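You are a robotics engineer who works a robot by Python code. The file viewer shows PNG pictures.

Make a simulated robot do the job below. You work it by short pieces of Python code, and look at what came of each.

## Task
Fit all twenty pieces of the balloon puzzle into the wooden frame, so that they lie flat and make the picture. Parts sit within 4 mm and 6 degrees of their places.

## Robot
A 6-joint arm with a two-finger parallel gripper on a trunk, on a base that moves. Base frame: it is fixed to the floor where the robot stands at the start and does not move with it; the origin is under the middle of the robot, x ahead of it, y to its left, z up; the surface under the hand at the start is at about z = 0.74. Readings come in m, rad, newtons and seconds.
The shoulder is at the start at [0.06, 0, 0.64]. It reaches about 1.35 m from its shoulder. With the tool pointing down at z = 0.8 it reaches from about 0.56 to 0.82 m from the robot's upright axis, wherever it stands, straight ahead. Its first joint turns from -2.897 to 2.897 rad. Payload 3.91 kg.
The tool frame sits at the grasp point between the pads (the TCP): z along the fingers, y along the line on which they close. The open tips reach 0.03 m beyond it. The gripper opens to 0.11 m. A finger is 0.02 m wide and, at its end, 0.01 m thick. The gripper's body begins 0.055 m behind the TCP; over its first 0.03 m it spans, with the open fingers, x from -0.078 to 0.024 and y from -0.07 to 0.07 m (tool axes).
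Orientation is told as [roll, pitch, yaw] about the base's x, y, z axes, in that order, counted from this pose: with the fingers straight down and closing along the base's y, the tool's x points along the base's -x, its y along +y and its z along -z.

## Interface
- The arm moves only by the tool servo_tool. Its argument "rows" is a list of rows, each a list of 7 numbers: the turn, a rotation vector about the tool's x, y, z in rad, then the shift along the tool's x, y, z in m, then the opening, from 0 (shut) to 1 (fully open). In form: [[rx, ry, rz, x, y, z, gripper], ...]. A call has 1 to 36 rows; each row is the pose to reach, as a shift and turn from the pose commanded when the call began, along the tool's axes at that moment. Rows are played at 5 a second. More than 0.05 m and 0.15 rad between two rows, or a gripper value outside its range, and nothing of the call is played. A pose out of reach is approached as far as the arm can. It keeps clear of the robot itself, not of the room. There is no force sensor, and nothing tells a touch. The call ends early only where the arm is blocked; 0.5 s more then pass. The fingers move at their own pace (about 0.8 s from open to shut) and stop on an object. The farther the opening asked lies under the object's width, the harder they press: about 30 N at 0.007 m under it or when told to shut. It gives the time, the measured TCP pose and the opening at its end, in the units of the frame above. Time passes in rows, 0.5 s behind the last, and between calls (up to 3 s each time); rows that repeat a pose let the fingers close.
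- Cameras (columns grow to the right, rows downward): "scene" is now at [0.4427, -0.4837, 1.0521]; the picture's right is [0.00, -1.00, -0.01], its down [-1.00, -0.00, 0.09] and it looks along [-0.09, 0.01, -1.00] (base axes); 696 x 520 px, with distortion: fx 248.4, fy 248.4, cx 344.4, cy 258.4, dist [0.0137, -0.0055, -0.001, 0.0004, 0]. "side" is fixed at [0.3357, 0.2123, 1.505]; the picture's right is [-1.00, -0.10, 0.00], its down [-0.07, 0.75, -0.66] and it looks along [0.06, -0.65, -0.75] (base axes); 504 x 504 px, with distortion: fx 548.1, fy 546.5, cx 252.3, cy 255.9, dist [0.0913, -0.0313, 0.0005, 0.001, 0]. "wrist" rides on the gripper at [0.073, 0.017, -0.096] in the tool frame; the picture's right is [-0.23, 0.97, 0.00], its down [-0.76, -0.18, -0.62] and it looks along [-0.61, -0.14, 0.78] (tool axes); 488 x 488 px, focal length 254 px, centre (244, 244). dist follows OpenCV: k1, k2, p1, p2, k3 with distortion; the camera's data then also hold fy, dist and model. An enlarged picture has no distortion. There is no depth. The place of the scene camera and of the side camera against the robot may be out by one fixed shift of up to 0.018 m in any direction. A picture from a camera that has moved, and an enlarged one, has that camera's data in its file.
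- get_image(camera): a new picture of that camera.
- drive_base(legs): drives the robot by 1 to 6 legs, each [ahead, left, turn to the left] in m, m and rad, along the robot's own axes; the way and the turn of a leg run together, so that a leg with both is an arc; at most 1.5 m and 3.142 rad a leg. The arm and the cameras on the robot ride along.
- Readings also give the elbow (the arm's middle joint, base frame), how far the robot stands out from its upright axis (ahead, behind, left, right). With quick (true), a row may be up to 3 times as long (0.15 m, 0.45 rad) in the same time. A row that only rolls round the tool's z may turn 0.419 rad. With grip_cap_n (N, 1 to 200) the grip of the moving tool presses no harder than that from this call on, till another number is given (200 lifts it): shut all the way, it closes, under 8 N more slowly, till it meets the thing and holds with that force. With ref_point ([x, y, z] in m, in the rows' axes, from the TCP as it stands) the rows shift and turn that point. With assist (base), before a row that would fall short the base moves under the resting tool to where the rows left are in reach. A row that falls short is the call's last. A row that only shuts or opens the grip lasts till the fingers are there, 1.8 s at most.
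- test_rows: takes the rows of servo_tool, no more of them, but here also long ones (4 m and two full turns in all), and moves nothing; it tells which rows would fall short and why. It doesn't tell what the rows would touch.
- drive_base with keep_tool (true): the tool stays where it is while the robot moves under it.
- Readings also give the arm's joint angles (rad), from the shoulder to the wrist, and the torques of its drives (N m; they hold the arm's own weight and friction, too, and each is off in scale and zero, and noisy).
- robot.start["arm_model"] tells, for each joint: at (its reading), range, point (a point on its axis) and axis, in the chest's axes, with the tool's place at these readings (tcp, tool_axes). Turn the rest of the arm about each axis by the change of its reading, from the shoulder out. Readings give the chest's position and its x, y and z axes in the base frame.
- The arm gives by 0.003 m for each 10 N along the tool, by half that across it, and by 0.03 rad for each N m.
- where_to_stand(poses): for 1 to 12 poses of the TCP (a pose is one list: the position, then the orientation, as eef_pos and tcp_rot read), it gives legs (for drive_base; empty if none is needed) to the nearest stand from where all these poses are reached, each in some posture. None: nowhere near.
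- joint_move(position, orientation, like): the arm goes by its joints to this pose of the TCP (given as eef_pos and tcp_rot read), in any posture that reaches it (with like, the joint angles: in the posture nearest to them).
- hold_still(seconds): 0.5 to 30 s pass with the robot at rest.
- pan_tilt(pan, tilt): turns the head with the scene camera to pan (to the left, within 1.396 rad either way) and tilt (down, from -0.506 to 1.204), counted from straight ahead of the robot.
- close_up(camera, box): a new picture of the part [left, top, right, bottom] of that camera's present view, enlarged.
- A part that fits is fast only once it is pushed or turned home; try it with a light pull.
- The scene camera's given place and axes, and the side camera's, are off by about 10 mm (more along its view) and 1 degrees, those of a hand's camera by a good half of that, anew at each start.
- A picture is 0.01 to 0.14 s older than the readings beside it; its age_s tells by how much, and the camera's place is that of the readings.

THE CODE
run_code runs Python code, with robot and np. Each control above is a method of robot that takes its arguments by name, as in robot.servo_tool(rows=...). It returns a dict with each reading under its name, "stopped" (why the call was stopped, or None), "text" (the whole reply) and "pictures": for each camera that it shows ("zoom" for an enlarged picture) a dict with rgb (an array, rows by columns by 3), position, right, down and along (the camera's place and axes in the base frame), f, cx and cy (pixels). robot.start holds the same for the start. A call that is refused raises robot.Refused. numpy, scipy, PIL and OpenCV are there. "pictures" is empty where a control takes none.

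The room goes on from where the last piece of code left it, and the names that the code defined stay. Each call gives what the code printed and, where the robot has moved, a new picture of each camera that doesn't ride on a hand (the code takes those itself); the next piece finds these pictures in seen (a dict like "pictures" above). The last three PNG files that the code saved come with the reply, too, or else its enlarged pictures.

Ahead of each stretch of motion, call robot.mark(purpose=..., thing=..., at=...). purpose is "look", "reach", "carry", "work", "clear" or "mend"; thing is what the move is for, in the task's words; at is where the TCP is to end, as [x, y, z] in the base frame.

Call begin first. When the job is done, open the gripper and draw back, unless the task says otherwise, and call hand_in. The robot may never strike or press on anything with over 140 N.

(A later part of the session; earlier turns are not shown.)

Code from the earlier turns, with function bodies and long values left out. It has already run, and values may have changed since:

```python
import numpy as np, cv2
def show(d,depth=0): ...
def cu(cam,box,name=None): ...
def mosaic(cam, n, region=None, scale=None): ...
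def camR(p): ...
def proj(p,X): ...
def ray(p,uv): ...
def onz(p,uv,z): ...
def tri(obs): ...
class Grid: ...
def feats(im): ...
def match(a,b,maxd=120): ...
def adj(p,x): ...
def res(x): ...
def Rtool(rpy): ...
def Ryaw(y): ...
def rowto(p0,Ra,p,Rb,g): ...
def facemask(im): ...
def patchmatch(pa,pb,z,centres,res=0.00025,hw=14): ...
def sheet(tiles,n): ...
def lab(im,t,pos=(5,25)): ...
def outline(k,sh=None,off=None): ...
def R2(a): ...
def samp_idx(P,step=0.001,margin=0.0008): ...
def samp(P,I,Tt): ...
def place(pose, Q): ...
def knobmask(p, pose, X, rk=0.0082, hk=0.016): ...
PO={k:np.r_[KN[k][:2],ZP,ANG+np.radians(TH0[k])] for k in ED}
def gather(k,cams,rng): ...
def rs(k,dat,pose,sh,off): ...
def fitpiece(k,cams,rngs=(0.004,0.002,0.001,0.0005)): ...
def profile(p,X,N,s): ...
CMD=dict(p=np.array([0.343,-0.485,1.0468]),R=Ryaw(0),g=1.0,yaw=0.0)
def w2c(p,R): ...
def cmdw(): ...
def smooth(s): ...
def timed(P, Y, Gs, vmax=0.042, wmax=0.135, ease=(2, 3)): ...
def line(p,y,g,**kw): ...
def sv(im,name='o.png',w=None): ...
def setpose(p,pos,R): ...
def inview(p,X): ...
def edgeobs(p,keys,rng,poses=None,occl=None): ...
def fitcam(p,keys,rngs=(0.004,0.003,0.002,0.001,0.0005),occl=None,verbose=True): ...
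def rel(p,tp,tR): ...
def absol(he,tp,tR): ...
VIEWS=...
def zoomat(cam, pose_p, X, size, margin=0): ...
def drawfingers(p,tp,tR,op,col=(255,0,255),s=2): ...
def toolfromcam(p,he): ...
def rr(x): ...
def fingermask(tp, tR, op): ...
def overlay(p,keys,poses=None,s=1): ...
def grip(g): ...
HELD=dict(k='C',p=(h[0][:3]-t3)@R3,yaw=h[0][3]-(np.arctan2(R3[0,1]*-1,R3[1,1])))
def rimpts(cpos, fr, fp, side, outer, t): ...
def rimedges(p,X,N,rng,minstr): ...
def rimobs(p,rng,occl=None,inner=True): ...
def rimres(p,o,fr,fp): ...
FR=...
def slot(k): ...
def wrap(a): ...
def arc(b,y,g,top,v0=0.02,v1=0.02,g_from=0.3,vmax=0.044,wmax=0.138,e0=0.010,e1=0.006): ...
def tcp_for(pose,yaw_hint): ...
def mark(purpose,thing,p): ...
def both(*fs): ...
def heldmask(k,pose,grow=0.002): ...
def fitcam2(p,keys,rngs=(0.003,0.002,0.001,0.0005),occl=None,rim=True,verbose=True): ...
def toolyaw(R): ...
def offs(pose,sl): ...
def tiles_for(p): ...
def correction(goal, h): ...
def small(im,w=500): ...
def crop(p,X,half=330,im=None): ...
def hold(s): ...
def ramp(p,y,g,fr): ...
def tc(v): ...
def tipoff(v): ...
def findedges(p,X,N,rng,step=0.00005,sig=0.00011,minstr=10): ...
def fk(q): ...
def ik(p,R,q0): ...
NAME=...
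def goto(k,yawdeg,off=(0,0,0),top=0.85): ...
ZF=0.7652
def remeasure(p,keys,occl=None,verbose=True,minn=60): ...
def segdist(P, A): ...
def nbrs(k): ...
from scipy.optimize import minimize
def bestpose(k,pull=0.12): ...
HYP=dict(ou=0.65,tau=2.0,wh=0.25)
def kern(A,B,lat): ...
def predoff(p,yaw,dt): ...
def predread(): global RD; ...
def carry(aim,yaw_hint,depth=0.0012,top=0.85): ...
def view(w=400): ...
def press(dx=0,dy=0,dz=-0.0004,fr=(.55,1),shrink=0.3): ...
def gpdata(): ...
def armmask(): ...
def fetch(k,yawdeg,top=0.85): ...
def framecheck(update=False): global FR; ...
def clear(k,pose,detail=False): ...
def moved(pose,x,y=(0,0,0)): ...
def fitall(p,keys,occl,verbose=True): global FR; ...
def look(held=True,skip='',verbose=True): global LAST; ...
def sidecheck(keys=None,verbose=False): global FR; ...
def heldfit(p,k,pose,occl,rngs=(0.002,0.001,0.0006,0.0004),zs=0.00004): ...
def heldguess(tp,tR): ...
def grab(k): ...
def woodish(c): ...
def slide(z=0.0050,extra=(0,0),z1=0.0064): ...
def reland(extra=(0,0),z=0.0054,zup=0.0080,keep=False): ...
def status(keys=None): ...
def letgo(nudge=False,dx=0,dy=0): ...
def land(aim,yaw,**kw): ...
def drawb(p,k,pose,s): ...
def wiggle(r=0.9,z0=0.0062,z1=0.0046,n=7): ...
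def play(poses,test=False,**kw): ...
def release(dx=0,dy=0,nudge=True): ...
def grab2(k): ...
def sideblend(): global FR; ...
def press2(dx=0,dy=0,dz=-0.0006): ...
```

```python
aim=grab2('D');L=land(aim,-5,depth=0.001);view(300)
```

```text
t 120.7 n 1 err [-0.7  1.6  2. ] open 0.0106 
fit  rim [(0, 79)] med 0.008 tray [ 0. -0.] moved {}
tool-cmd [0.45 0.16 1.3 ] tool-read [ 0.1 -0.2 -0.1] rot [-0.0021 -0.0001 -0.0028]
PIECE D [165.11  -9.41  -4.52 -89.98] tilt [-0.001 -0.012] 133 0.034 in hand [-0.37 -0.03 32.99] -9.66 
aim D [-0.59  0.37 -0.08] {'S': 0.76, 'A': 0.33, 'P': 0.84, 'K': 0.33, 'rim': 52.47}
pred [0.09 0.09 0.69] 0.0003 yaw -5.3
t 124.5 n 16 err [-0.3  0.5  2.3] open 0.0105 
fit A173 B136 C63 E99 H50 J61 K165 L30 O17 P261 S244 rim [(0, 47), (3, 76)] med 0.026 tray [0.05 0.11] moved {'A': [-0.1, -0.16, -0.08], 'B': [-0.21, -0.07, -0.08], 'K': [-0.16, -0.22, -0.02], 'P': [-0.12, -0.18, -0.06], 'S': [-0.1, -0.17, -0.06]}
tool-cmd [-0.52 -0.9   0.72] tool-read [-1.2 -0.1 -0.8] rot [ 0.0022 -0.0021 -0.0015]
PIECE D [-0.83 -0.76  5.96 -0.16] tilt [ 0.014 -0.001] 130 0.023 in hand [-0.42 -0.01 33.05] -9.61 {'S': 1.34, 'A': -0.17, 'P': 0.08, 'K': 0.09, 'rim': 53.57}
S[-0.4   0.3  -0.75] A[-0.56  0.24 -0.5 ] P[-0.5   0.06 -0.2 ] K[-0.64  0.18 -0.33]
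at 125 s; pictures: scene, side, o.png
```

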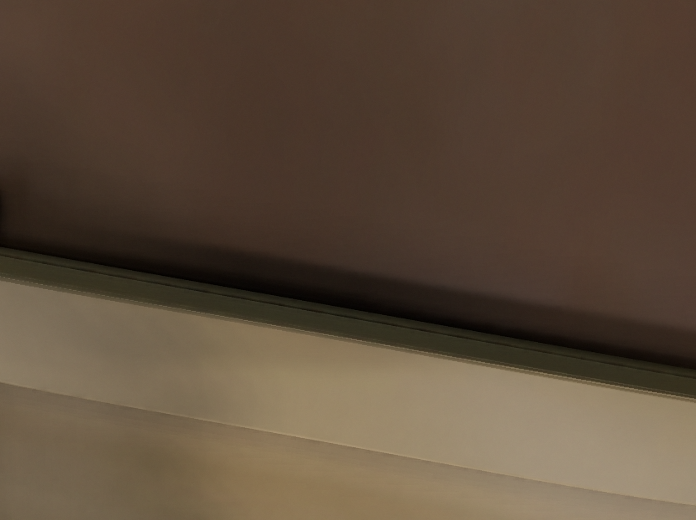

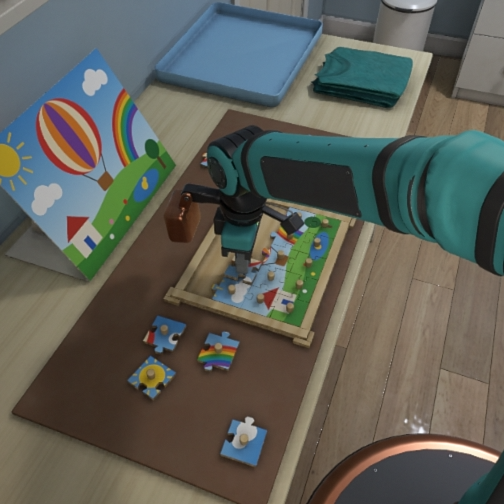

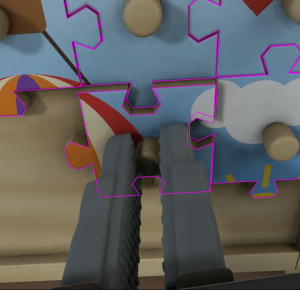

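```python
L=press(-0.35,0.05,dz=-0.0006,fr=(.4,.8,1));status(nbrs('D'));view(200)
```

```text
t 125.3 n 3 err [-0.8  0.8  2.8] open 0.0106 
fit A156 B132 C61 E97 H50 J38 K166 L10 O16 P259 S242 rim [(3, 69)] med 0.021 tray [-0.04  0.03] moved {}
tool-cmd [-0.59 -0.54  1.73] tool-read [-0.8 -0.  -0.3] rot [ 0.0015 -0.0027 -0.003 ]
PIECE D [-0.52 -0.05  0.45 -0.18] tilt [ 0.012 -0.001] 125 0.014 in hand [-0.43 -0.04 33.03] -9.6 {'S': 0.97, 'A': 0.4, 'P': 0.81, 'K': 0.14, 'rim': 52.85}
S[-0.38  0.24 -0.75] A[-0.61  0.18 -0.42] P[-0.48 -0.02 -0.23] K[-0.59  0.15 -0.33]
at 125 s; pictures: scene, side, o.png
```

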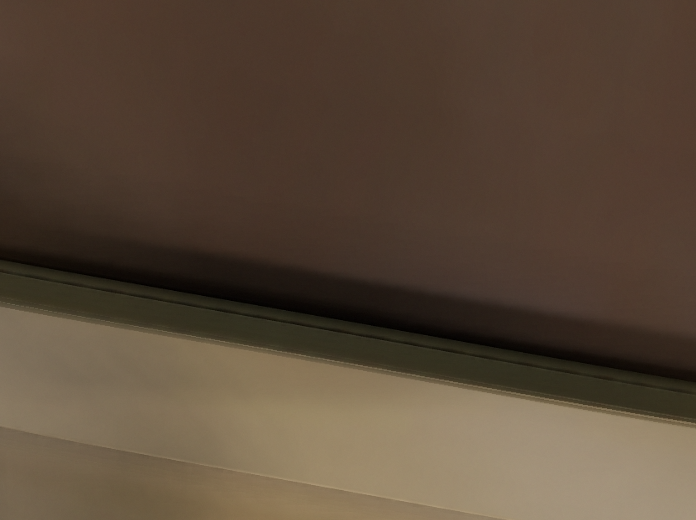

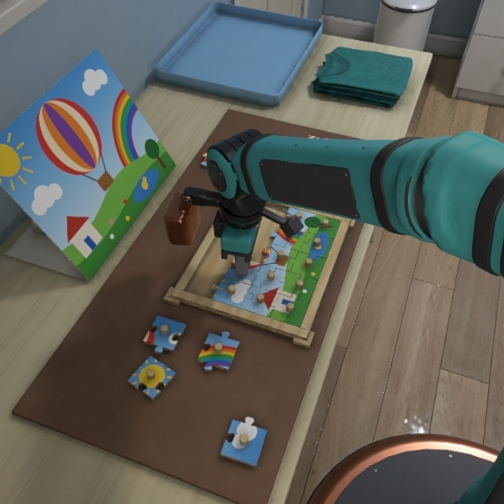

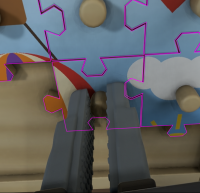

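```python
letgo();e=fetch('R',5);sideblend();view(200)
```

```text
t 125.8 n 1 err [-1.5  1.5  0.4] open 0.0317 
D[-0.45 -0.05 -0.22] S[-0.38  0.22 -0.75] A[-0.62  0.15 -0.41] P[-0.48 -0.05 -0.23] K[-0.58  0.14 -0.31]
t 129.1 n 14 err [-2.6  0.6  3. ] open 0.0317 
fit Q118 R137 T140 rim [] med 0.039 tray [0. 0.] moved {}
tool-cmd [ 0.58 -1.56  1.38] tool-read [ 1.2  0.7 -0.6] rot [-0.0043 -0.0002 -0.0014]
knob in tool [-0.6  0.7 34.2]
side: tray [ 0.2  -0.01 -0.05] [(0, 124), (1, 98), (2, 124), (3, 98)] C[-0.32  0.46  0.19] H[-0.12  0.36 -0.21] E[-0.69  0.38  0.08] O[-1.05  0.11  0.11] F[-1.09 -0.23  0.1 ] S[-0.68  0.53 -0.53] A[-0.75  0.42 -0.38] P[-0.5   0.29 -0.11] B[-0.78  0.05  0.19] N[-0.73  0.61  0.04] K[-0.67  0.46 -0.28] D[-0.54  0.28 -0.18]
at 129 s; pictures: scene, side, o.png
```

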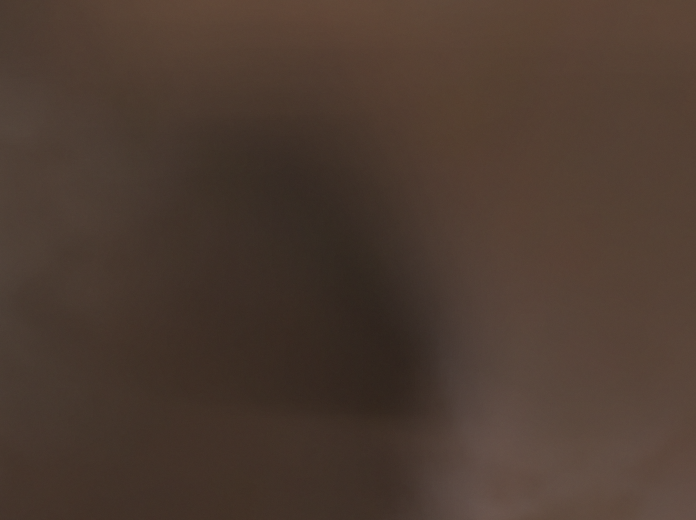

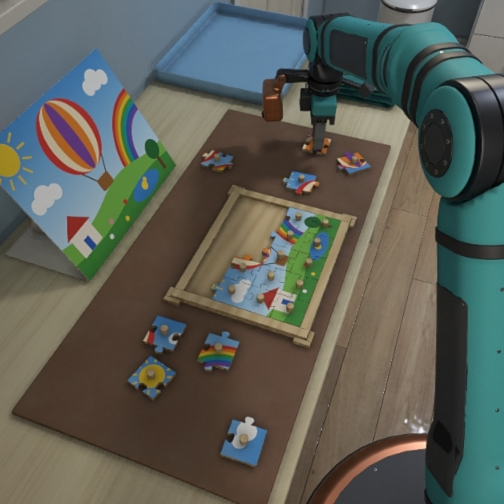

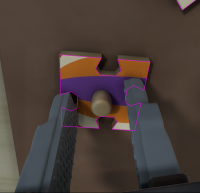

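```python
aim=grab2('R');L=land(aim,-86,depth=0.001);view(300)
```

```text
t 130.1 n 1 err [-2.3  0.9  3.2] open 0.0106 
fit Q123 T138 rim [] med 0.026 tray [0. 0.] moved {}
tool-cmd [ 0.77 -1.32  1.44] tool-read [ 1.1  0.7 -0.7] rot [-0.0023  0.0014 -0.0014]
PIECE R [ -17.54 -347.15   -4.93   91.84] tilt [-0.009  0.002] 121 0.04 in hand [-0.52 -0.1  34.02] 72.05 
aim R [-0.52  0.11  0.05] {'A': 1.07, 'P': 0.44, 'B': 1.2, 'D': 0.44, 'rim': 53.34}
pred [ 0.36 -0.25  0.72] 0.0002 yaw -86.9
t 133.8 n 17 err [-0.5  0.8  2.8] open 0.0106 
fit A240 B131 C33 D196 E240 F91 H143 K85 N50 O233 P192 S81 rim [(0, 69), (2, 52)] med 0.028 tray [ 0. -0.] moved {'F': [0.25, -0.09, 0.04], 'K': [-0.16, 0.04, 0.01], 'N': [0.17, 0.06, 0.04], 'O': [0.29, -0.1, 0.04]}
tool-cmd [ 0.22 -0.05  0.94] tool-read [-0.4  0.7 -1. ] rot [-0.0003 -0.0018  0.001 ]
PIECE R [-0.67 -0.02  6.07 -0.04] tilt [-0.002  0.002] 102 0.032 in hand [-0.81 -0.22 34.17] 71.92 {'A': 1.07, 'P': 0.37, 'B': 0.87, 'D': 0.43, 'rim': 53.49}
A[-0.73  0.29 -0.3 ] P[-0.52  0.15 -0.1 ] B[-0.77  0.05  0.21] D[-0.58  0.19 -0.12]
at 134 s; pictures: scene, side, o.png
```

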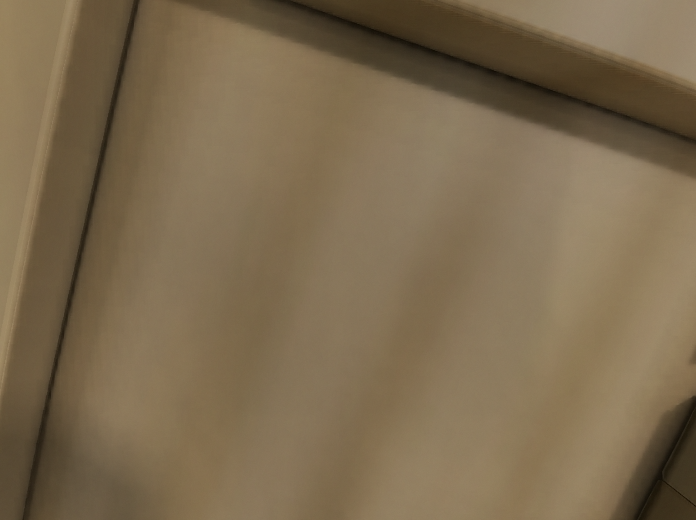

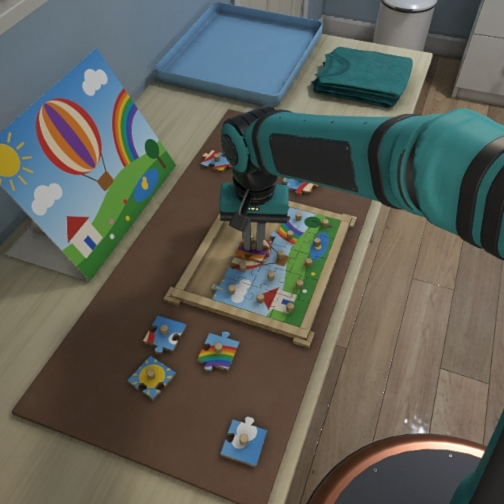

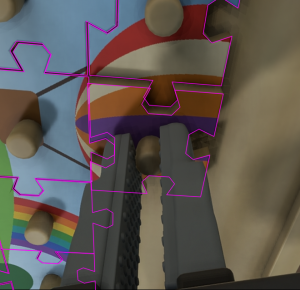

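```python
L=press(-0.5,0.05,dz=-0.0006);status(nbrs('R'));view(200)
```

```text
t 134.5 n 2 err [-1.4  2.2  1.9] open 0.0106 
fit A243 B122 C23 D191 E227 F74 H129 K85 N21 O232 P190 S79 rim [(0, 57), (2, 43)] med 0.025 tray [-0.  0.] moved {'F': [0.18, -0.07, 0.09], 'H': [-0.16, 0.02, 0.04], 'P': [-0.16, 0.04, 0.1]}
tool-cmd [-0.41  0.27  1.07] tool-read [-0.1 -0.5  0.1] rot [ 0.0016 -0.0005  0.0003]
PIECE R [-1.29  0.32 -0.23  0.04] tilt [-0.     0.001] 89 0.019 in hand [-0.78 -0.2  34.16] 71.95 {'A': 0.47, 'P': -0.06, 'B': 0.68, 'D': 0.02, 'rim': 54.11}
A[-0.69  0.31 -0.27] P[-0.68  0.15 -0.01] B[-0.68  0.07  0.29] D[-0.6   0.21 -0.31]
at 135 s; pictures: scene, side, o.png
```

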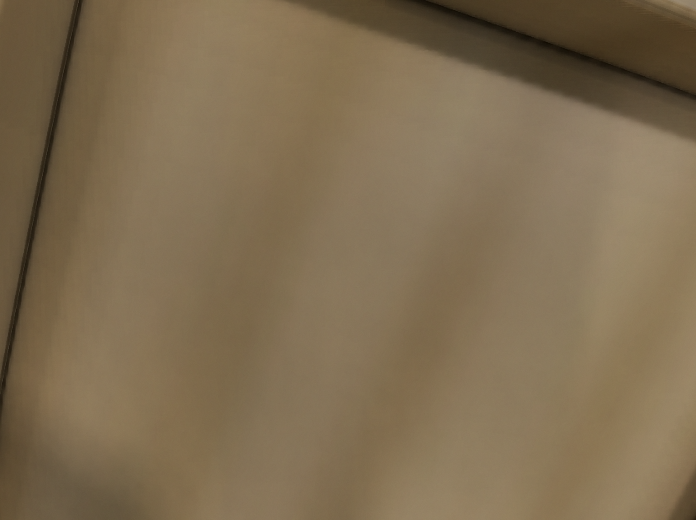

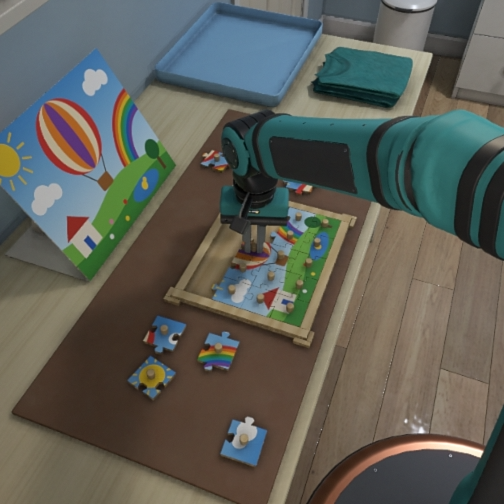

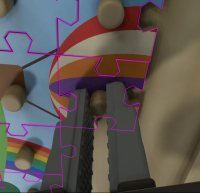

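```python
letgo(True,-0.55,0.1);e=fetch('G',-92);sideblend();view(200)
```

```text
t 135.4 n 3 err [-1.2  1.   2.1] open 0.0316 
R[-0.53  0.08  0.08] A[-0.74  0.32 -0.25] P[-0.72  0.15  0.04] B[-0.68  0.08  0.33] D[-0.64  0.26 -0.26]
t 138.3 n 12 err [-1.5 -0.8  0.8] open 0.0316 
fit G150 rim [] med 0.032 tray [0. 0.] moved {}
tool-cmd [ 0.95 -1.42 -0.09] tool-read [ 0.5  1.6 -0. ] rot [-0.001   0.0025  0.0058]
knob in tool [ 1.   0.5 32.2]
side: tray [ 0.   -0.    0.04] [(0, 124), (1, 75), (2, 73), (3, 98)] C[-0.26  0.51  0.15] H[-0.09  0.46 -0.33] E[-0.81  0.4  -0.03] O[-0.44  0.11  0.17] F[-0.85 -0.13  0.11] S[-0.63  0.55 -0.55] A[-0.75  0.42 -0.49] P[-0.73  0.31 -0.08] B[-0.82  0.07  0.16] N[-0.79  0.62  0.03] K[-0.59  0.44 -0.35] D[-0.57  0.26 -0.39] R[-0.53  0.05 -0.11]
at 138 s; pictures: scene, side, o.png
```

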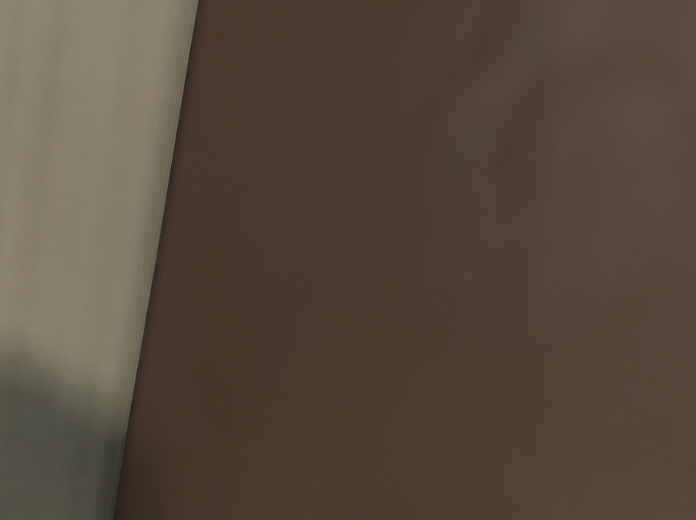

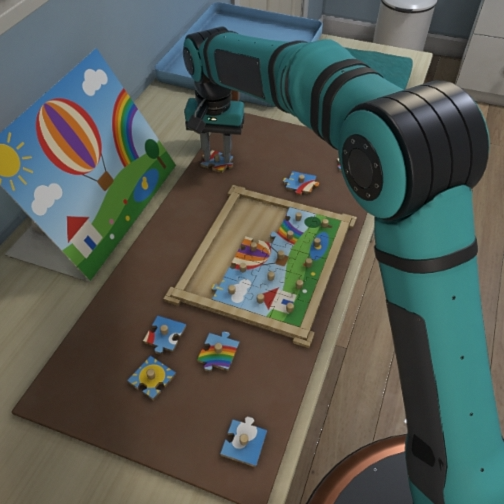

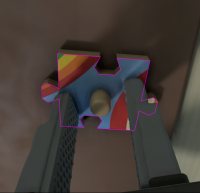

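```python
def grab2(k):
    mark('reach',NAME[k],cmdw()[0]);o=grip(0.0);assert 0.009<o['opening']<0.013,o['opening']
    t,R=LAST['t'],LAST['R'];pp=(PO[k][:3]-t)@R;pp[1]=0
    HELD.update(k=k,p=pp,z=pp[2],yaw=PO[k][3]-toolyaw(R))
    q=setpose(mosaic('wrist',3,region=(163,80,326,310)),LAST['cam']['position'],camR(LAST['cam']))
    h=heldfit(q,k,heldguess(t,R),fingermask(t,R,o['opening']));HELD['p']=(h[0][:3]-t)@R;HELD['yaw']=h[0][3]-toolyaw(R)
    print('in hand',(HELD['p']*1000).round(2),round(np.degrees(HELD['yaw']),2),h[1].round(3),h[2],round(h[3],3));assert h[2]>50 and h[3]<0.1
    return bestpose(k)
aim=grab2('G');L=land(aim,2,depth=0.001);view(300)
```

```text
t 138.9 n 1 err [-1.6 -0.5  1. ] open 0.0103 
in hand [ 0.74 -0.14 32.16] -17.53 [0.004 0.008] 153 0.031
aim G [-0.61  0.19 -0.06] {'P': 0.93, 'B': 0.43, 'N': 0.62, 'R': 0.43, 'rim': 42.54}
pred [ 0.2  -0.47  0.36] 0.0003 yaw 2.6
t 142.6 n 17 err [-0.2  2.6  1.9] open 0.0103 
fit A148 B146 D253 E68 F53 H32 K96 N186 O60 P265 Q8 R160 S9 rim [(1, 76)] med 0.023 tray [-0.1  0.1] moved {'E': [0.17, 0.03, -0.04], 'F': [0.14, 0.0, -0.02], 'H': [-0.13, 0.07, 0.02], 'K': [-0.12, 0.04, 0.08], 'N': [-0.02, -0.15, 0.05], 'R': [0.01, 0.16, 0.06]}
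tool-cmd [0.95 0.47 2.13] tool-read [-0.1 -0.5  1.1] rot [ 0.0045  0.0002 -0.0035]
PIECE G [-0.01  1.4   7.74 -0.19] tilt [-0.002  0.006] 144 0.034 in hand [ 0.72 -0.12 32.19] -17.47 {'P': 1.39, 'B': -0.97, 'N': 1.89, 'R': -0.7, 'rim': 43.74}
P[-0.73  0.23 -0.05] B[-0.78  0.06  0.21] N[-0.61  0.49  0.16] R[-0.57  0.23  0.05]
at 143 s; pictures: scene, side, o.png
```

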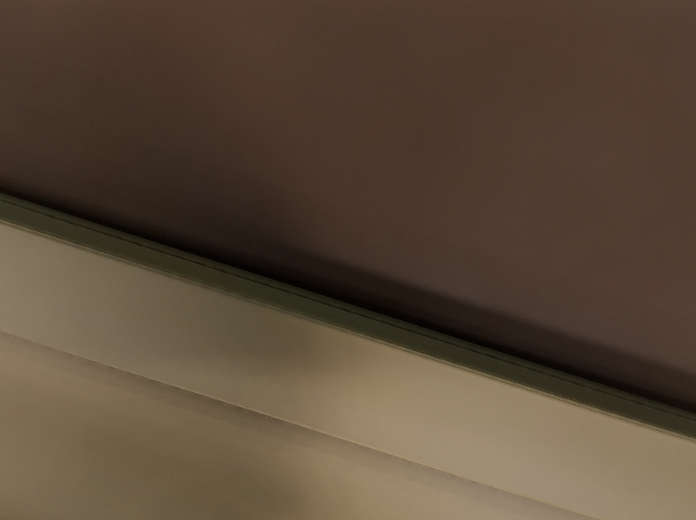

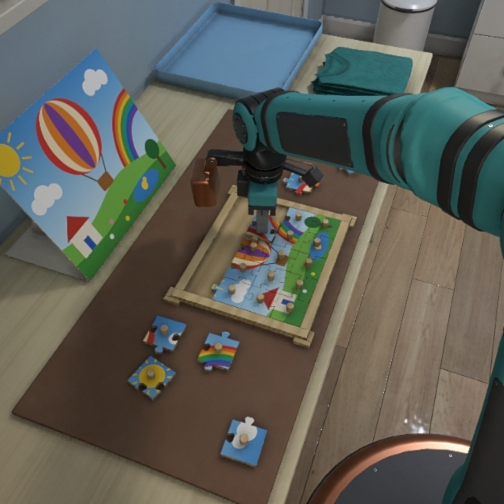

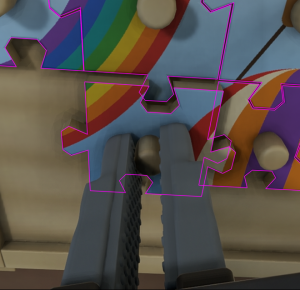

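```python
HYP.update(se=0.55,L=0.25,lin=4,y1=0.9,y2=0.4,tr=0.3)
def kern(A,B,lat):
    pa,ya,ta=A;pb,yb,tb=B;c=np.array([0.4,-0.45]);d2=((pa[:,None,:2]-pb[None,:,:2])**2).sum(2);dt=np.abs(ta[:,None]-tb[None]);H=HYP
    K=4+H['lin']**2*((pa[:,:2]-c)@(pb[:,:2]-c).T)+H['se']**2*np.exp(-d2/2/H['L']**2)+H['ou']**2*(1 if lat else 0.3)*np.exp(-dt/H['tau'])+H['tr']**2*np.exp(-dt/60)
    dy=ya[:,None]-yb[None]
    return K+(H['y1']**2*np.exp(1j*dy)+H['y2']**2*np.exp(-1j*dy) if lat else 0.05*np.cos(dy))
d=[x for x in gpdata() if x[5]];A=tuple(np.array([x[i] for x in d]) for i in range(3));yv=np.array([x[3][0]+1j*x[3][1] for x in d])
names=['ou','tau','wh','se','lin','y1','y2','tr'];x00=np.log([HYP[n] for n in names])
def nll(x):
    HYP.update(dict(zip(names,np.exp(x))));K=kern(A,A,True)+HYP['wh']**2*np.eye(len(d))
    return (yv.conj()@np.linalg.solve(K,yv)).real/2+np.linalg.slogdet(K)[1]+np.sum((x-x00)**2)/2/1.2**2
r=minimize(nll,x00,method='L-BFGS-B');nll(r.x);print(len(d),{n:round(float(HYP[n]),2) for n in names},r.fun,nll(x00));nll(r.x)
p,_=cmdw();print(predoff(p,CMD['yaw'],0.9)[0]*1000,tipoff(VIEWS[-1])[0]*1000)
```

```text
64 {'ou': 0.58, 'tau': 1.87, 'wh': 0.09, 'se': 0.36, 'lin': 2.56, 'y1': 0.19, 'y2': 0.17, 'tr': 0.14} -9.133275626601142 -0.2969661552435028
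[0.69441531 0.25187316 0.454589  ] [0.94772754 0.61616217 2.12907723]
at 143 s; pictures: none, as the robot has not moved
```

```python
def reland(extra=(0,0),z=0.0052,zup=0.0082):
    k=HELD['k'];goal=bestpose(k);goal[:2]+=R2(FR[3])@np.array(extra)/1000;goal[2]=ZF+z
    p,y=tcp_for(goal,CMD['yaw']);m,dyaw=predoff(p,y,0.8);p=p-m;y-=dyaw+0.3*(tipoff(VIEWS[-1])[1][2]-dyaw)
    mark('work',NAME[k],p);play([(p+[0,0,zup-z],y,0),(p+[0,0,zup-z-0.0008],y,0),(p,y,0)]);L=look();VIEWS[-1]['zfree']=bool(offs(L['h'],slot(k))[2]<6.0);status(nbrs(k));return L
L=reland();view(200)
```

```text
aim G [-0.66  0.15 -0.14] {'P': 0.92, 'B': 0.46, 'N': 0.57, 'R': 0.46, 'rim': 42.5}
t 143.6 n 3 err [-1.1  1.9  1.9] open 0.0103 
fit A142 B110 D238 E96 F59 H30 K97 N192 O44 P262 Q8 R149 rim [(1, 75)] med 0.022 tray [-0.09  0.04] moved {'R': [-0.02, 0.24, 0.15]}
tool-cmd [0.22 0.84 0.81] tool-read [ 0.   0.5 -0.2] rot [ 0.0042  0.0003 -0.0023]
PIECE G [-1.23  0.69  5.56 -0.22] tilt [-0.002  0.006] 144 0.032 in hand [ 0.73 -0.11 32.18] -17.48 {'P': 0.16, 'B': -0.03, 'N': 0.83, 'R': -0.03, 'rim': 43.03}
P[-0.7   0.23 -0.04] B[-0.92  0.13  0.33] N[-0.56  0.47  0.16] R[-0.64  0.46  0.19]
at 144 s; pictures: scene, side, o.png
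```

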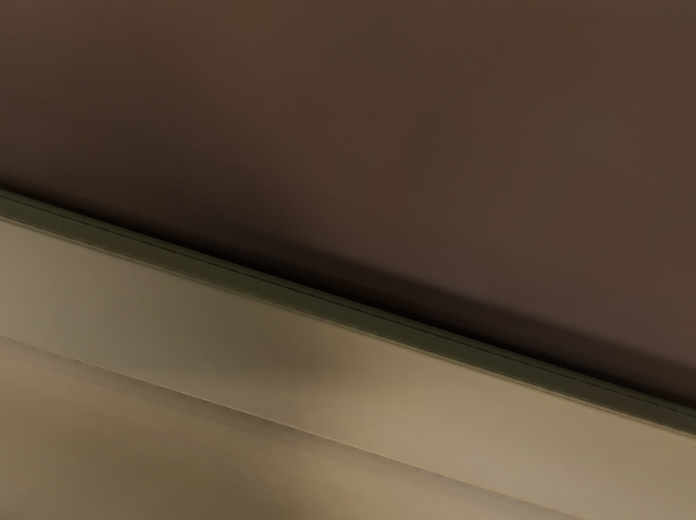

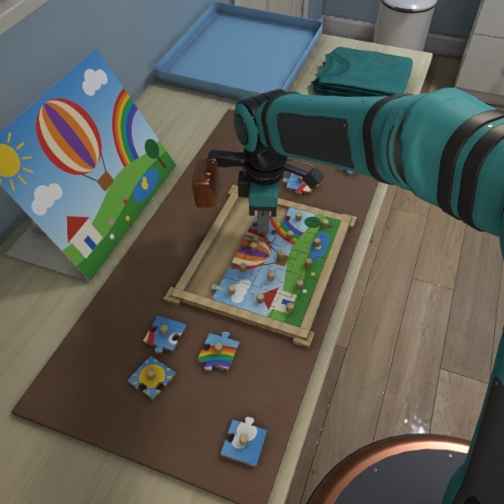

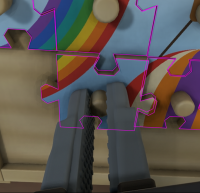

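```python
L=press(-0.45,0.3,dz=-0.0005);status(nbrs('G'));view(200)
```

```text
t 144.4 n 2 err [-1.8  1.9  2.7] open 0.0103 
fit A133 B132 D250 E93 F58 H24 K75 N219 O39 P258 R163 rim [(1, 72)] med 0.021 tray [-0.  0.] moved {'R': [-0.13, 0.04, -0.25]}
tool-cmd [-0.67  0.34  1.43] tool-read [-0.1  0.1 -0.4] rot [ 0.0038 -0.0002 -0.0031]
PIECE G [-1.3  -0.05  0.22 -0.27] tilt [0.001 0.007] 150 0.023 in hand [ 0.74 -0.12 32.17] -17.56 {'P': 0.76, 'B': -0.05, 'N': 0.24, 'R': -0.01, 'rim': 42.29}
P[-0.67  0.26  0.  ] B[-0.94  0.18  0.3 ] N[-0.48  0.39  0.05] R[-0.77  0.46 -0.05]
at 144 s; pictures: scene, side, o.png
```

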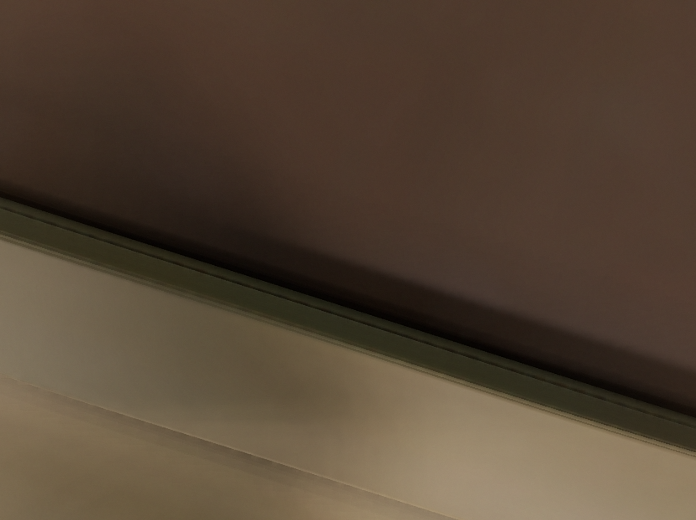

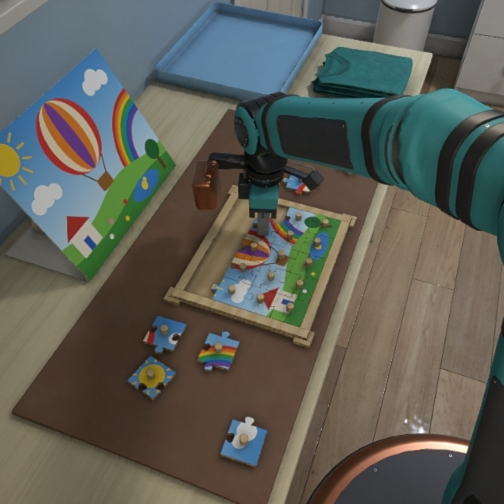

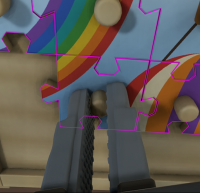

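```python
letgo(True,-0.55,0.25);e=fetch('L',-75);sideblend();view(200)
```

```text
t 145.3 n 3 err [-1.7  2.3  2.4] open 0.0318 
G[-0.8   0.55  0.22] P[-0.64  0.25  0.01] B[-0.97  0.18  0.26] N[-0.43  0.37  0.05] R[-0.75  0.47 -0.09]
t 148.6 n 14 err [-0.8  1.3  2.1] open 0.0318 
fit C101 I137 J177 L151 S10 rim [(2, 20), (3, 24)] med 0.038 tray [ 0.11 -0.24] moved {'C': [-0.33, 0.45, -0.06], 'S': [0.13, -0.04, -0.06]}
tool-cmd [-0.95  1.97  1.56] tool-read [-0.5  1.4  0.2] rot [-0.0032  0.0033  0.0054]
knob in tool [-1.3  0.5 33.1]
side: hidden
at 149 s; pictures: scene, side, o.png
```

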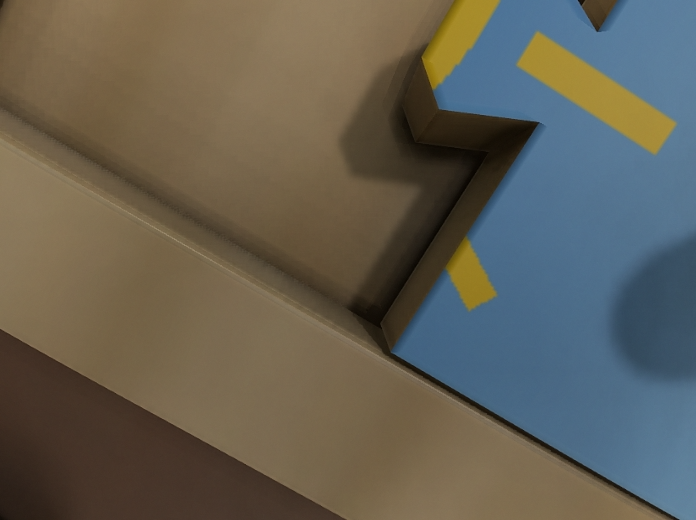

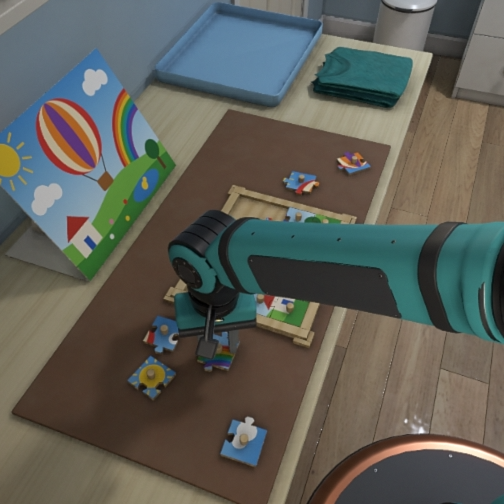

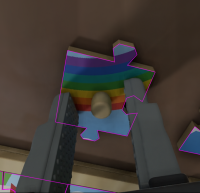

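```python
aim=grab2('L');L=land(aim,12,depth=0.0012);view(300)
```

```text
t 149.4 n 1 err [-0.5  1.3  2. ] open 0.0111 
in hand [-1.08 -0.24 32.85] -27.5 [-0.     0.002] 121 0.022
aim L [-0.54  0.51  0.13] {'B': 0.93, 'N': 0.42, 'G': 0.42, 'rim': 1.18}
pred [ 0.33 -0.36  0.53] 0.0002 yaw 12.8
t 153.2 n 16 err [-2.6  1.6  1.8] open 0.0111 
fit A51 B211 D81 E46 F65 G155 N178 O65 P179 Q169 R189 rim [(1, 77)] med 0.028 tray [-0.06  0.18] moved {'E': [-0.08, -0.36, 0.06], 'F': [-0.16, 0.03, 0.0], 'G': [-0.11, -0.08, -0.2], 'N': [-0.35, -0.11, 0.19], 'O': [0.21, -0.15, 0.1]}
tool-cmd [-0.47  0.    1.12] tool-read [0.7 0.2 0.2] rot [-0.0003  0.0016  0.0009]
PIECE L [-1.62  0.27  6.35 -0.06] tilt [-0.016  0.037] 116 0.042 in hand [-0.69 -0.28 32.88] -27.77 {'B': 0.47, 'N': -0.32, 'G': -0.22, 'rim': 0.97}
B[-1.01  0.11  0.18] N[-0.73  0.18  0.24] G[-0.89  0.45  0.02]
at 153 s; pictures: scene, side, o.png
```

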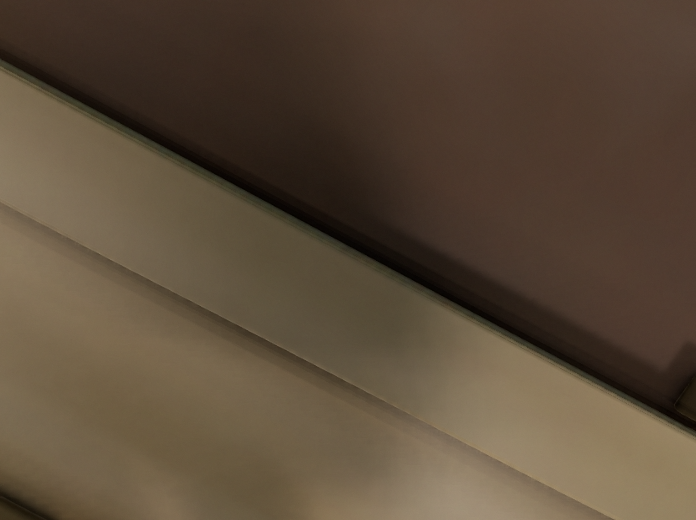

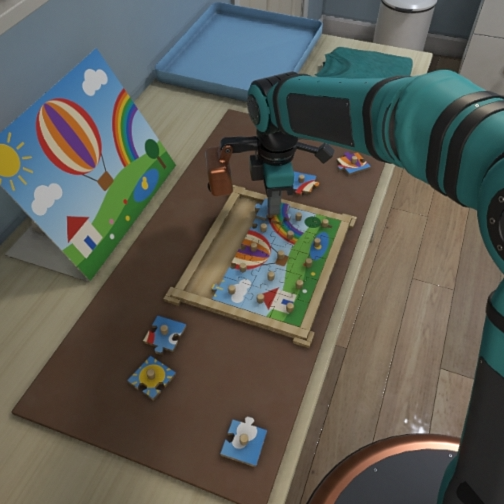

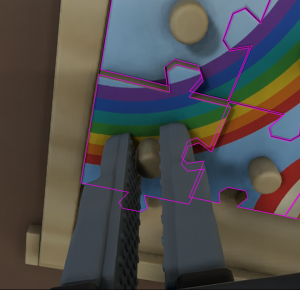

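```python
L=reland(extra=(0.15,0),zup=0.0076,z=0.005);view(200)
```

```text
aim L [-0.79  0.41  0.26] {'B': 0.75, 'N': 0.49, 'G': 0.49, 'rim': 1.03}
t 154.3 n 3 err [-1.7  2.3  2.6] open 0.0111 
fit A45 B210 D71 E28 F68 G153 N175 O63 P172 Q168 R188 rim [(1, 77)] med 0.026 tray [0.03 0.  ] moved {'G': [0.24, -0.13, 0.35]}
tool-cmd [ 0.09 -0.35  1.1 ] tool-read [ 0.3 -0.8 -0.5] rot [-0.0001  0.0017 -0.0052]
PIECE L [-0.36  0.21  5.58 -0.15] tilt [-0.017  0.037] 112 0.047 in hand [-0.67 -0.34 32.87] -27.85 {'B': 1.31, 'N': 0.3, 'G': 0.35, 'rim': 0.87}
B[-1.03  0.07  0.18] N[-0.76  0.17  0.29] G[-0.62  0.38  0.36]
at 154 s; pictures: scene, side, o.png
```

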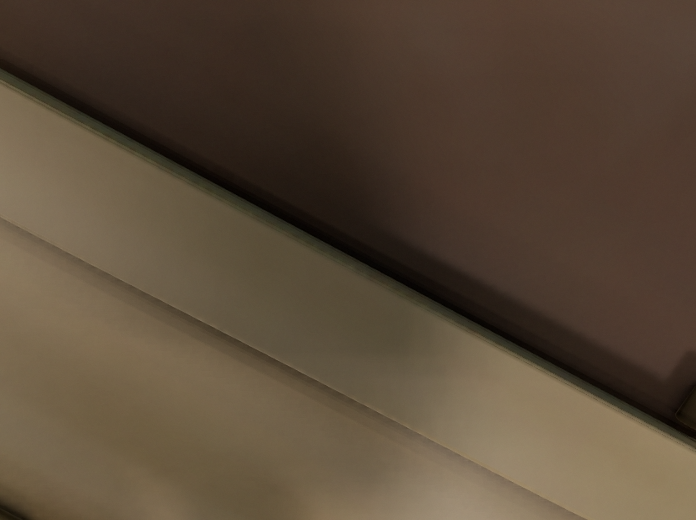

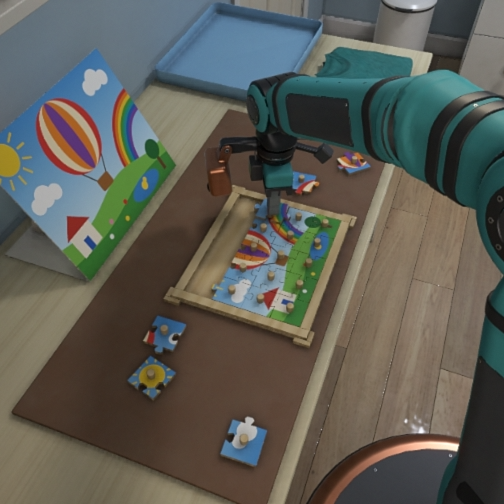

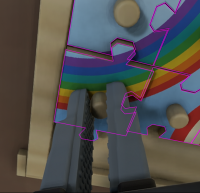

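```python
L=press2(-0.55,0.2,dz=-0.0008);view(200)
```

```text
t 155.3 n 3 err [-1.9  0.6  1.7] open 0.0111 
fit A27 B214 D56 E18 F67 G160 N181 O59 P155 Q162 R164 rim [(1, 76)] med 0.023 tray [-0.02  0.02] moved {'E': [0.09, 0.23, 0.12]}
tool-cmd [-0.18 -0.21  1.6 ] tool-read [0.3 1.1 0.9] rot [-0.0001  0.0008 -0.0024]
PIECE L [-0.66  0.58 -0.14  0.29] tilt [-0.003  0.016] 117 0.021 in hand [-1.01 -0.15 32.89] -27.43 {'B': 0.75, 'N': 0.34, 'G': 0.21, 'rim': 1.18}
B[-1.02  0.03  0.2 ] N[-0.72  0.14  0.32] G[-0.68  0.35  0.26]
at 155 s; pictures: scene, side, o.png
```

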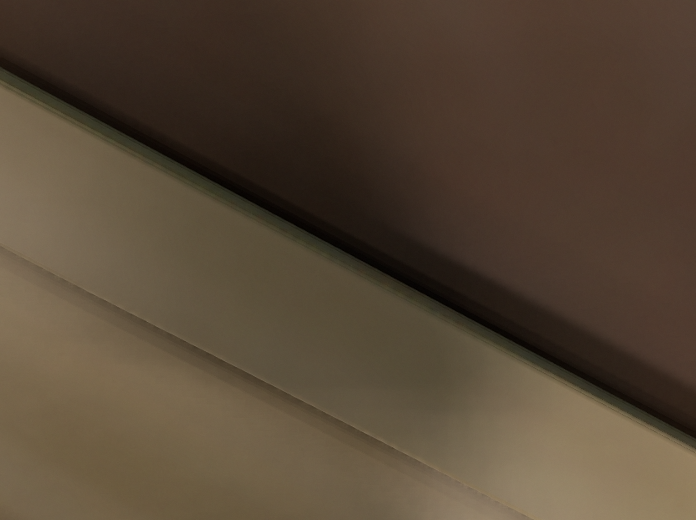

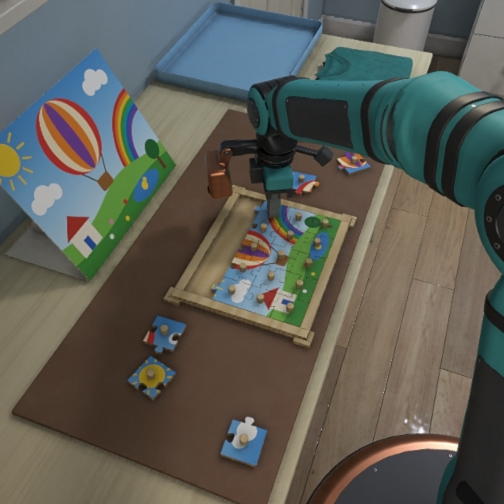

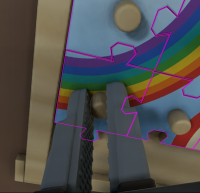

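```python
letgo();e=fetch('I',-80);sideblend();view(200)
```

```text
t 155.8 n 1 err [-2.2  1.8  2.1] open 0.0319 
L[-0.54  0.63  0.32] B[-1.03  0.03  0.19] N[-0.76  0.14  0.33] G[-0.69  0.36  0.23]
t 159.6 n 16 err [-0.4  1.5  1.9] open 0.0319 
fit I147 J71 rim [] med 0.041 tray [0. 0.] moved {}
tool-cmd [-0.29  1.69  0.48] tool-read [-0.1  0.5 -0.8] rot [ 0.0001 -0.0016  0.0006]
knob in tool [-0.4 -0.3 31.9]
side: hidden
at 160 s; pictures: scene, side, o.png
```

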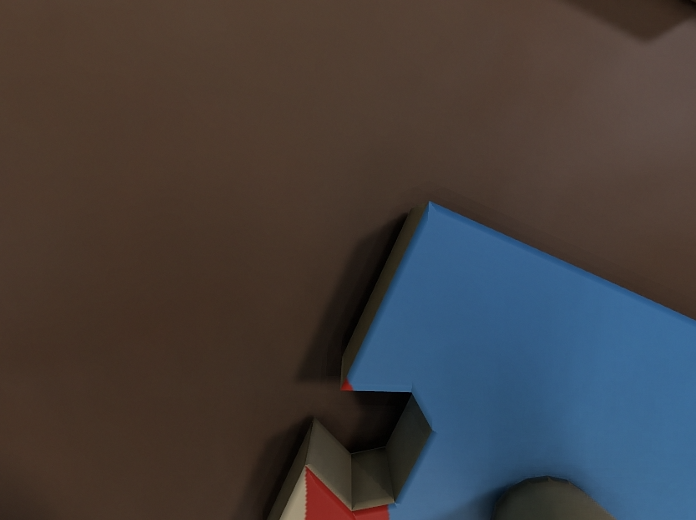

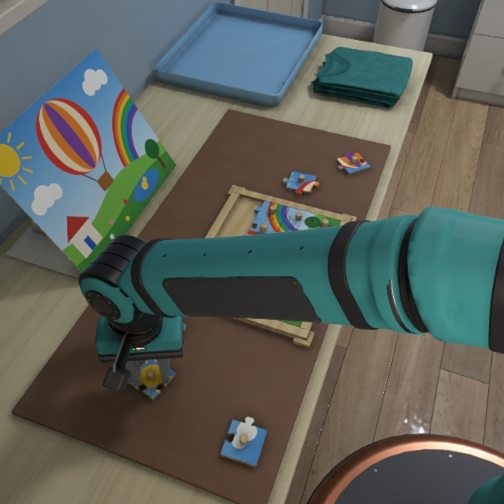

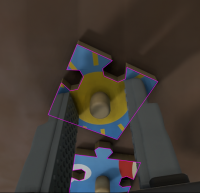

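```python
aim=grab2('I');L=land(aim,24,depth=0.001);view(300)
```

```text
t 160.2 n 1 err [-0.7  1.7  1.8] open 0.0105 
in hand [-0.36 -0.15 31.85] -39.11 [ 0.007 -0.009] 120 0.047
aim I [-0.84  0.3  -0.  ] {'K': 0.43, 'D': 0.75, 'rim': 0.43}
pred [-0.13  0.46  0.85] 0.0001 yaw 24.2
t 164.4 n 18 err [-0.1  1.7  1.2] open 0.0105 
fit A38 D222 J104 K183 R111 S100 rim [(0, 49), (3, 59)] med 0.018 tray [0.15 0.08] moved {'K': [0.09, -0.25, 0.06], 'R': [-0.17, -0.02, -0.07], 'S': [-0.13, -0.1, -0.02]}
tool-cmd [0.23 0.6  1.23] tool-read [-0.5 -0.1  0.8] rot [-0.0021  0.0026 -0.0025]
PIECE I [-0.69  0.52  6.35  0.07] tilt [0.006 0.003] 120 0.025 in hand [-0.51 -0.01 31.87] -38.88 {'K': 0.27, 'D': 1.16, 'rim': 0.18}
K[-0.66  0.29 -0.1 ] D[-0.61  0.11 -0.35]
at 164 s; pictures: scene, side, o.png
```

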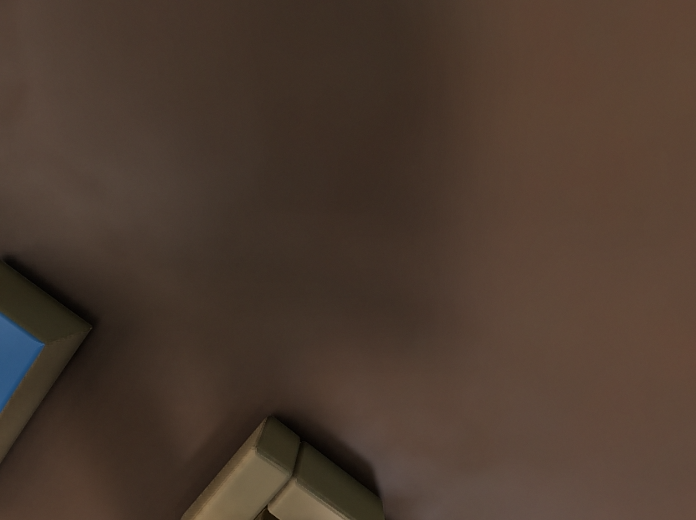

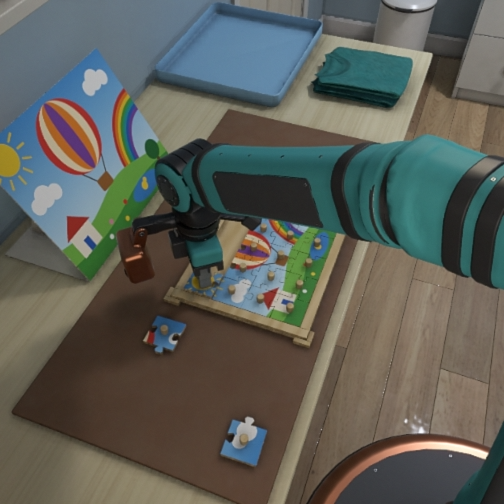

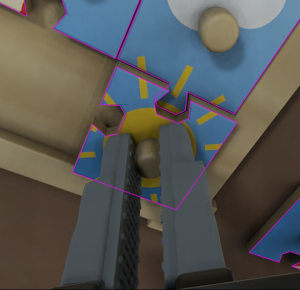

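```python
L=press2(-0.45,0.2,dz=-0.0004);view(200)
```

```text
t 165.3 n 3 err [0.4 2.5 2.7] open 0.0105 
fit A33 D216 J102 K181 R103 S96 rim [(0, 48), (3, 57)] med 0.014 tray [0.07 0.02] moved {}
tool-cmd [0.5  0.94 1.41] tool-read [-0.7 -0.5 -0.5] rot [-0.0031  0.0034  0.0009]
PIECE I [-0.25  0.47  0.12 -0.14] tilt [0.001 0.01 ] 111 0.018 in hand [-0.45 -0.08 31.89] -39.06 {'K': 0.05, 'D': 1.41, 'rim': 0.2}
K[-0.7   0.26 -0.1 ] D[-0.65  0.08 -0.36]
at 165 s; pictures: scene, side, o.png
```

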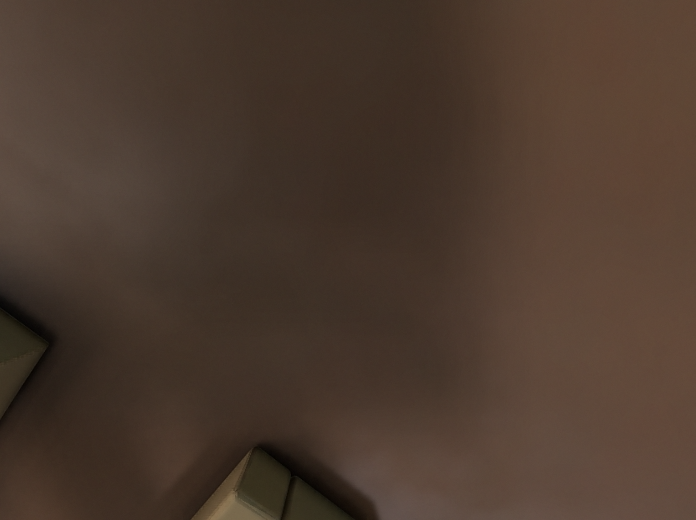

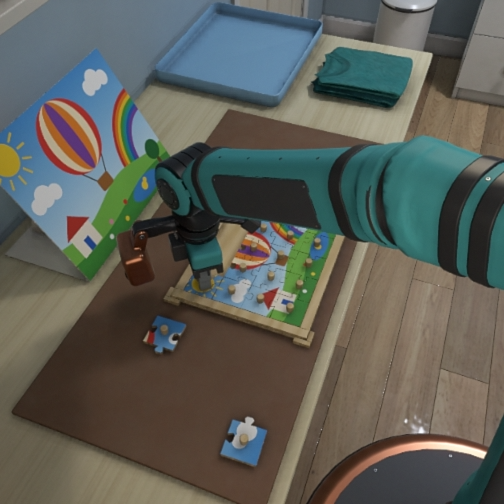

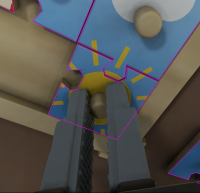

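```python
letgo();e=fetch('Q',-60);sideblend();view(200)
```

```text
t 165.8 n 1 err [0.8 2.7 2.2] open 0.0317 
I[-0.29  0.46  0.01] K[-0.77  0.25 -0.09] D[-0.7   0.05 -0.37]
t 169.3 n 15 err [-2.   0.8  1. ] open 0.0317 
fit L79 N38 Q157 T196 rim [(1, 57)] med 0.027 tray [-0.11  0.06] moved {'N': [-0.11, -0.13, -0.06]}
tool-cmd [ 0.47 -0.58  0.51] tool-read [0.7 0.9 0.5] rot [0.0009 0.0033 0.    ]
knob in tool [-0.3  0.3 33. ]
side: tray [ 0.04 -0.19  0.02] [(0, 124), (1, 98), (2, 124), (3, 98)] C[-0.32  0.46  0.19] H[-0.13  0.36 -0.2 ] E[-0.8   0.36 -0.  ] O[-1.14  0.13  0.1 ] F[-1.1  -0.2   0.13] S[-0.65  0.52 -0.52] A[-0.79  0.4  -0.46] P[-0.73  0.32 -0.03] B[-1.24  0.16  0.12] N[-0.87  0.37  0.28] K[-0.67  0.5  -0.12] D[-0.61  0.28 -0.38] R[-0.86  0.29 -0.28] G[-0.85  0.43  0.22] L[-0.75  0.89  0.23] I[-0.19  0.66 -0.03]
at 169 s; pictures: scene, side, o.png
```

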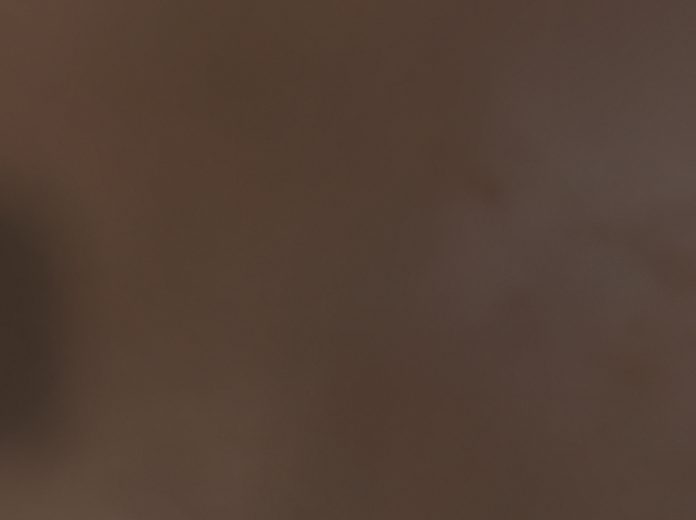

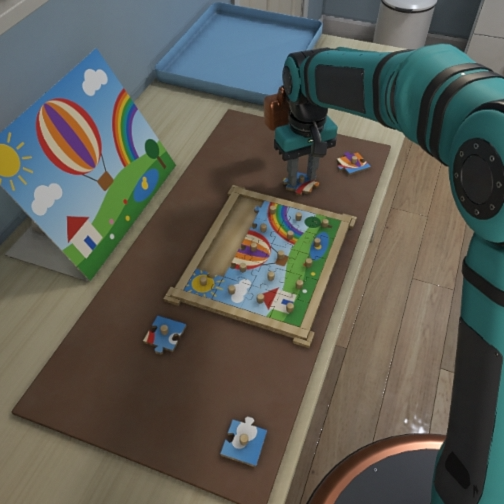

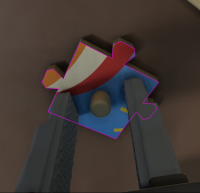

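```python
aim=grab2('Q');L=land(aim,26,depth=0.001);view(300)
```

```text
t 169.9 n 1 err [-1.2  2.7  2. ] open 0.0108 
in hand [-0.68 -0.16 32.95] -40.84 [-0.004  0.007] 150 0.026
aim Q [-0.24  0.07  0.01] {'K': 1.38, 'D': 0.32, 'R': 1.29, 'I': 0.32, 'rim': 0.92}
pred [0.07 0.26 0.81] 0.0001 yaw 26.0
t 173.7 n 16 err [-2.1  1.   1.9] open 0.0108 
fit A125 D175 G113 I114 K250 P40 R183 S136 rim [(0, 50), (3, 53)] med 0.022 tray [ 0. -0.] moved {'D': [-0.29, -0.26, -0.26], 'G': [-0.14, -0.02, -0.01], 'I': [-0.65, -0.35, -0.41], 'K': [0.0, -0.13, -0.04], 'P': [-0.13, -0.09, -0.08]}
tool-cmd [-0.98 -0.43  0.7 ] tool-read [ 0.1 -0.3 -0.4] rot [-0.0026  0.0013 -0.003 ]
PIECE Q [-1.23 -0.9   5.8  -0.22] tilt [-0.008  0.005] 140 0.025 in hand [-0.62 -0.03 33.04] -40.89 {'K': 1.58, 'D': 0.02, 'R': 0.11, 'I': -0.04, 'rim': 1.82}
K[-0.68  0.25 -0.15] D[-0.87 -0.16 -0.63] R[-0.96  0.22 -0.21] I[-0.78  0.05 -0.42]
at 174 s; pictures: scene, side, o.png
```

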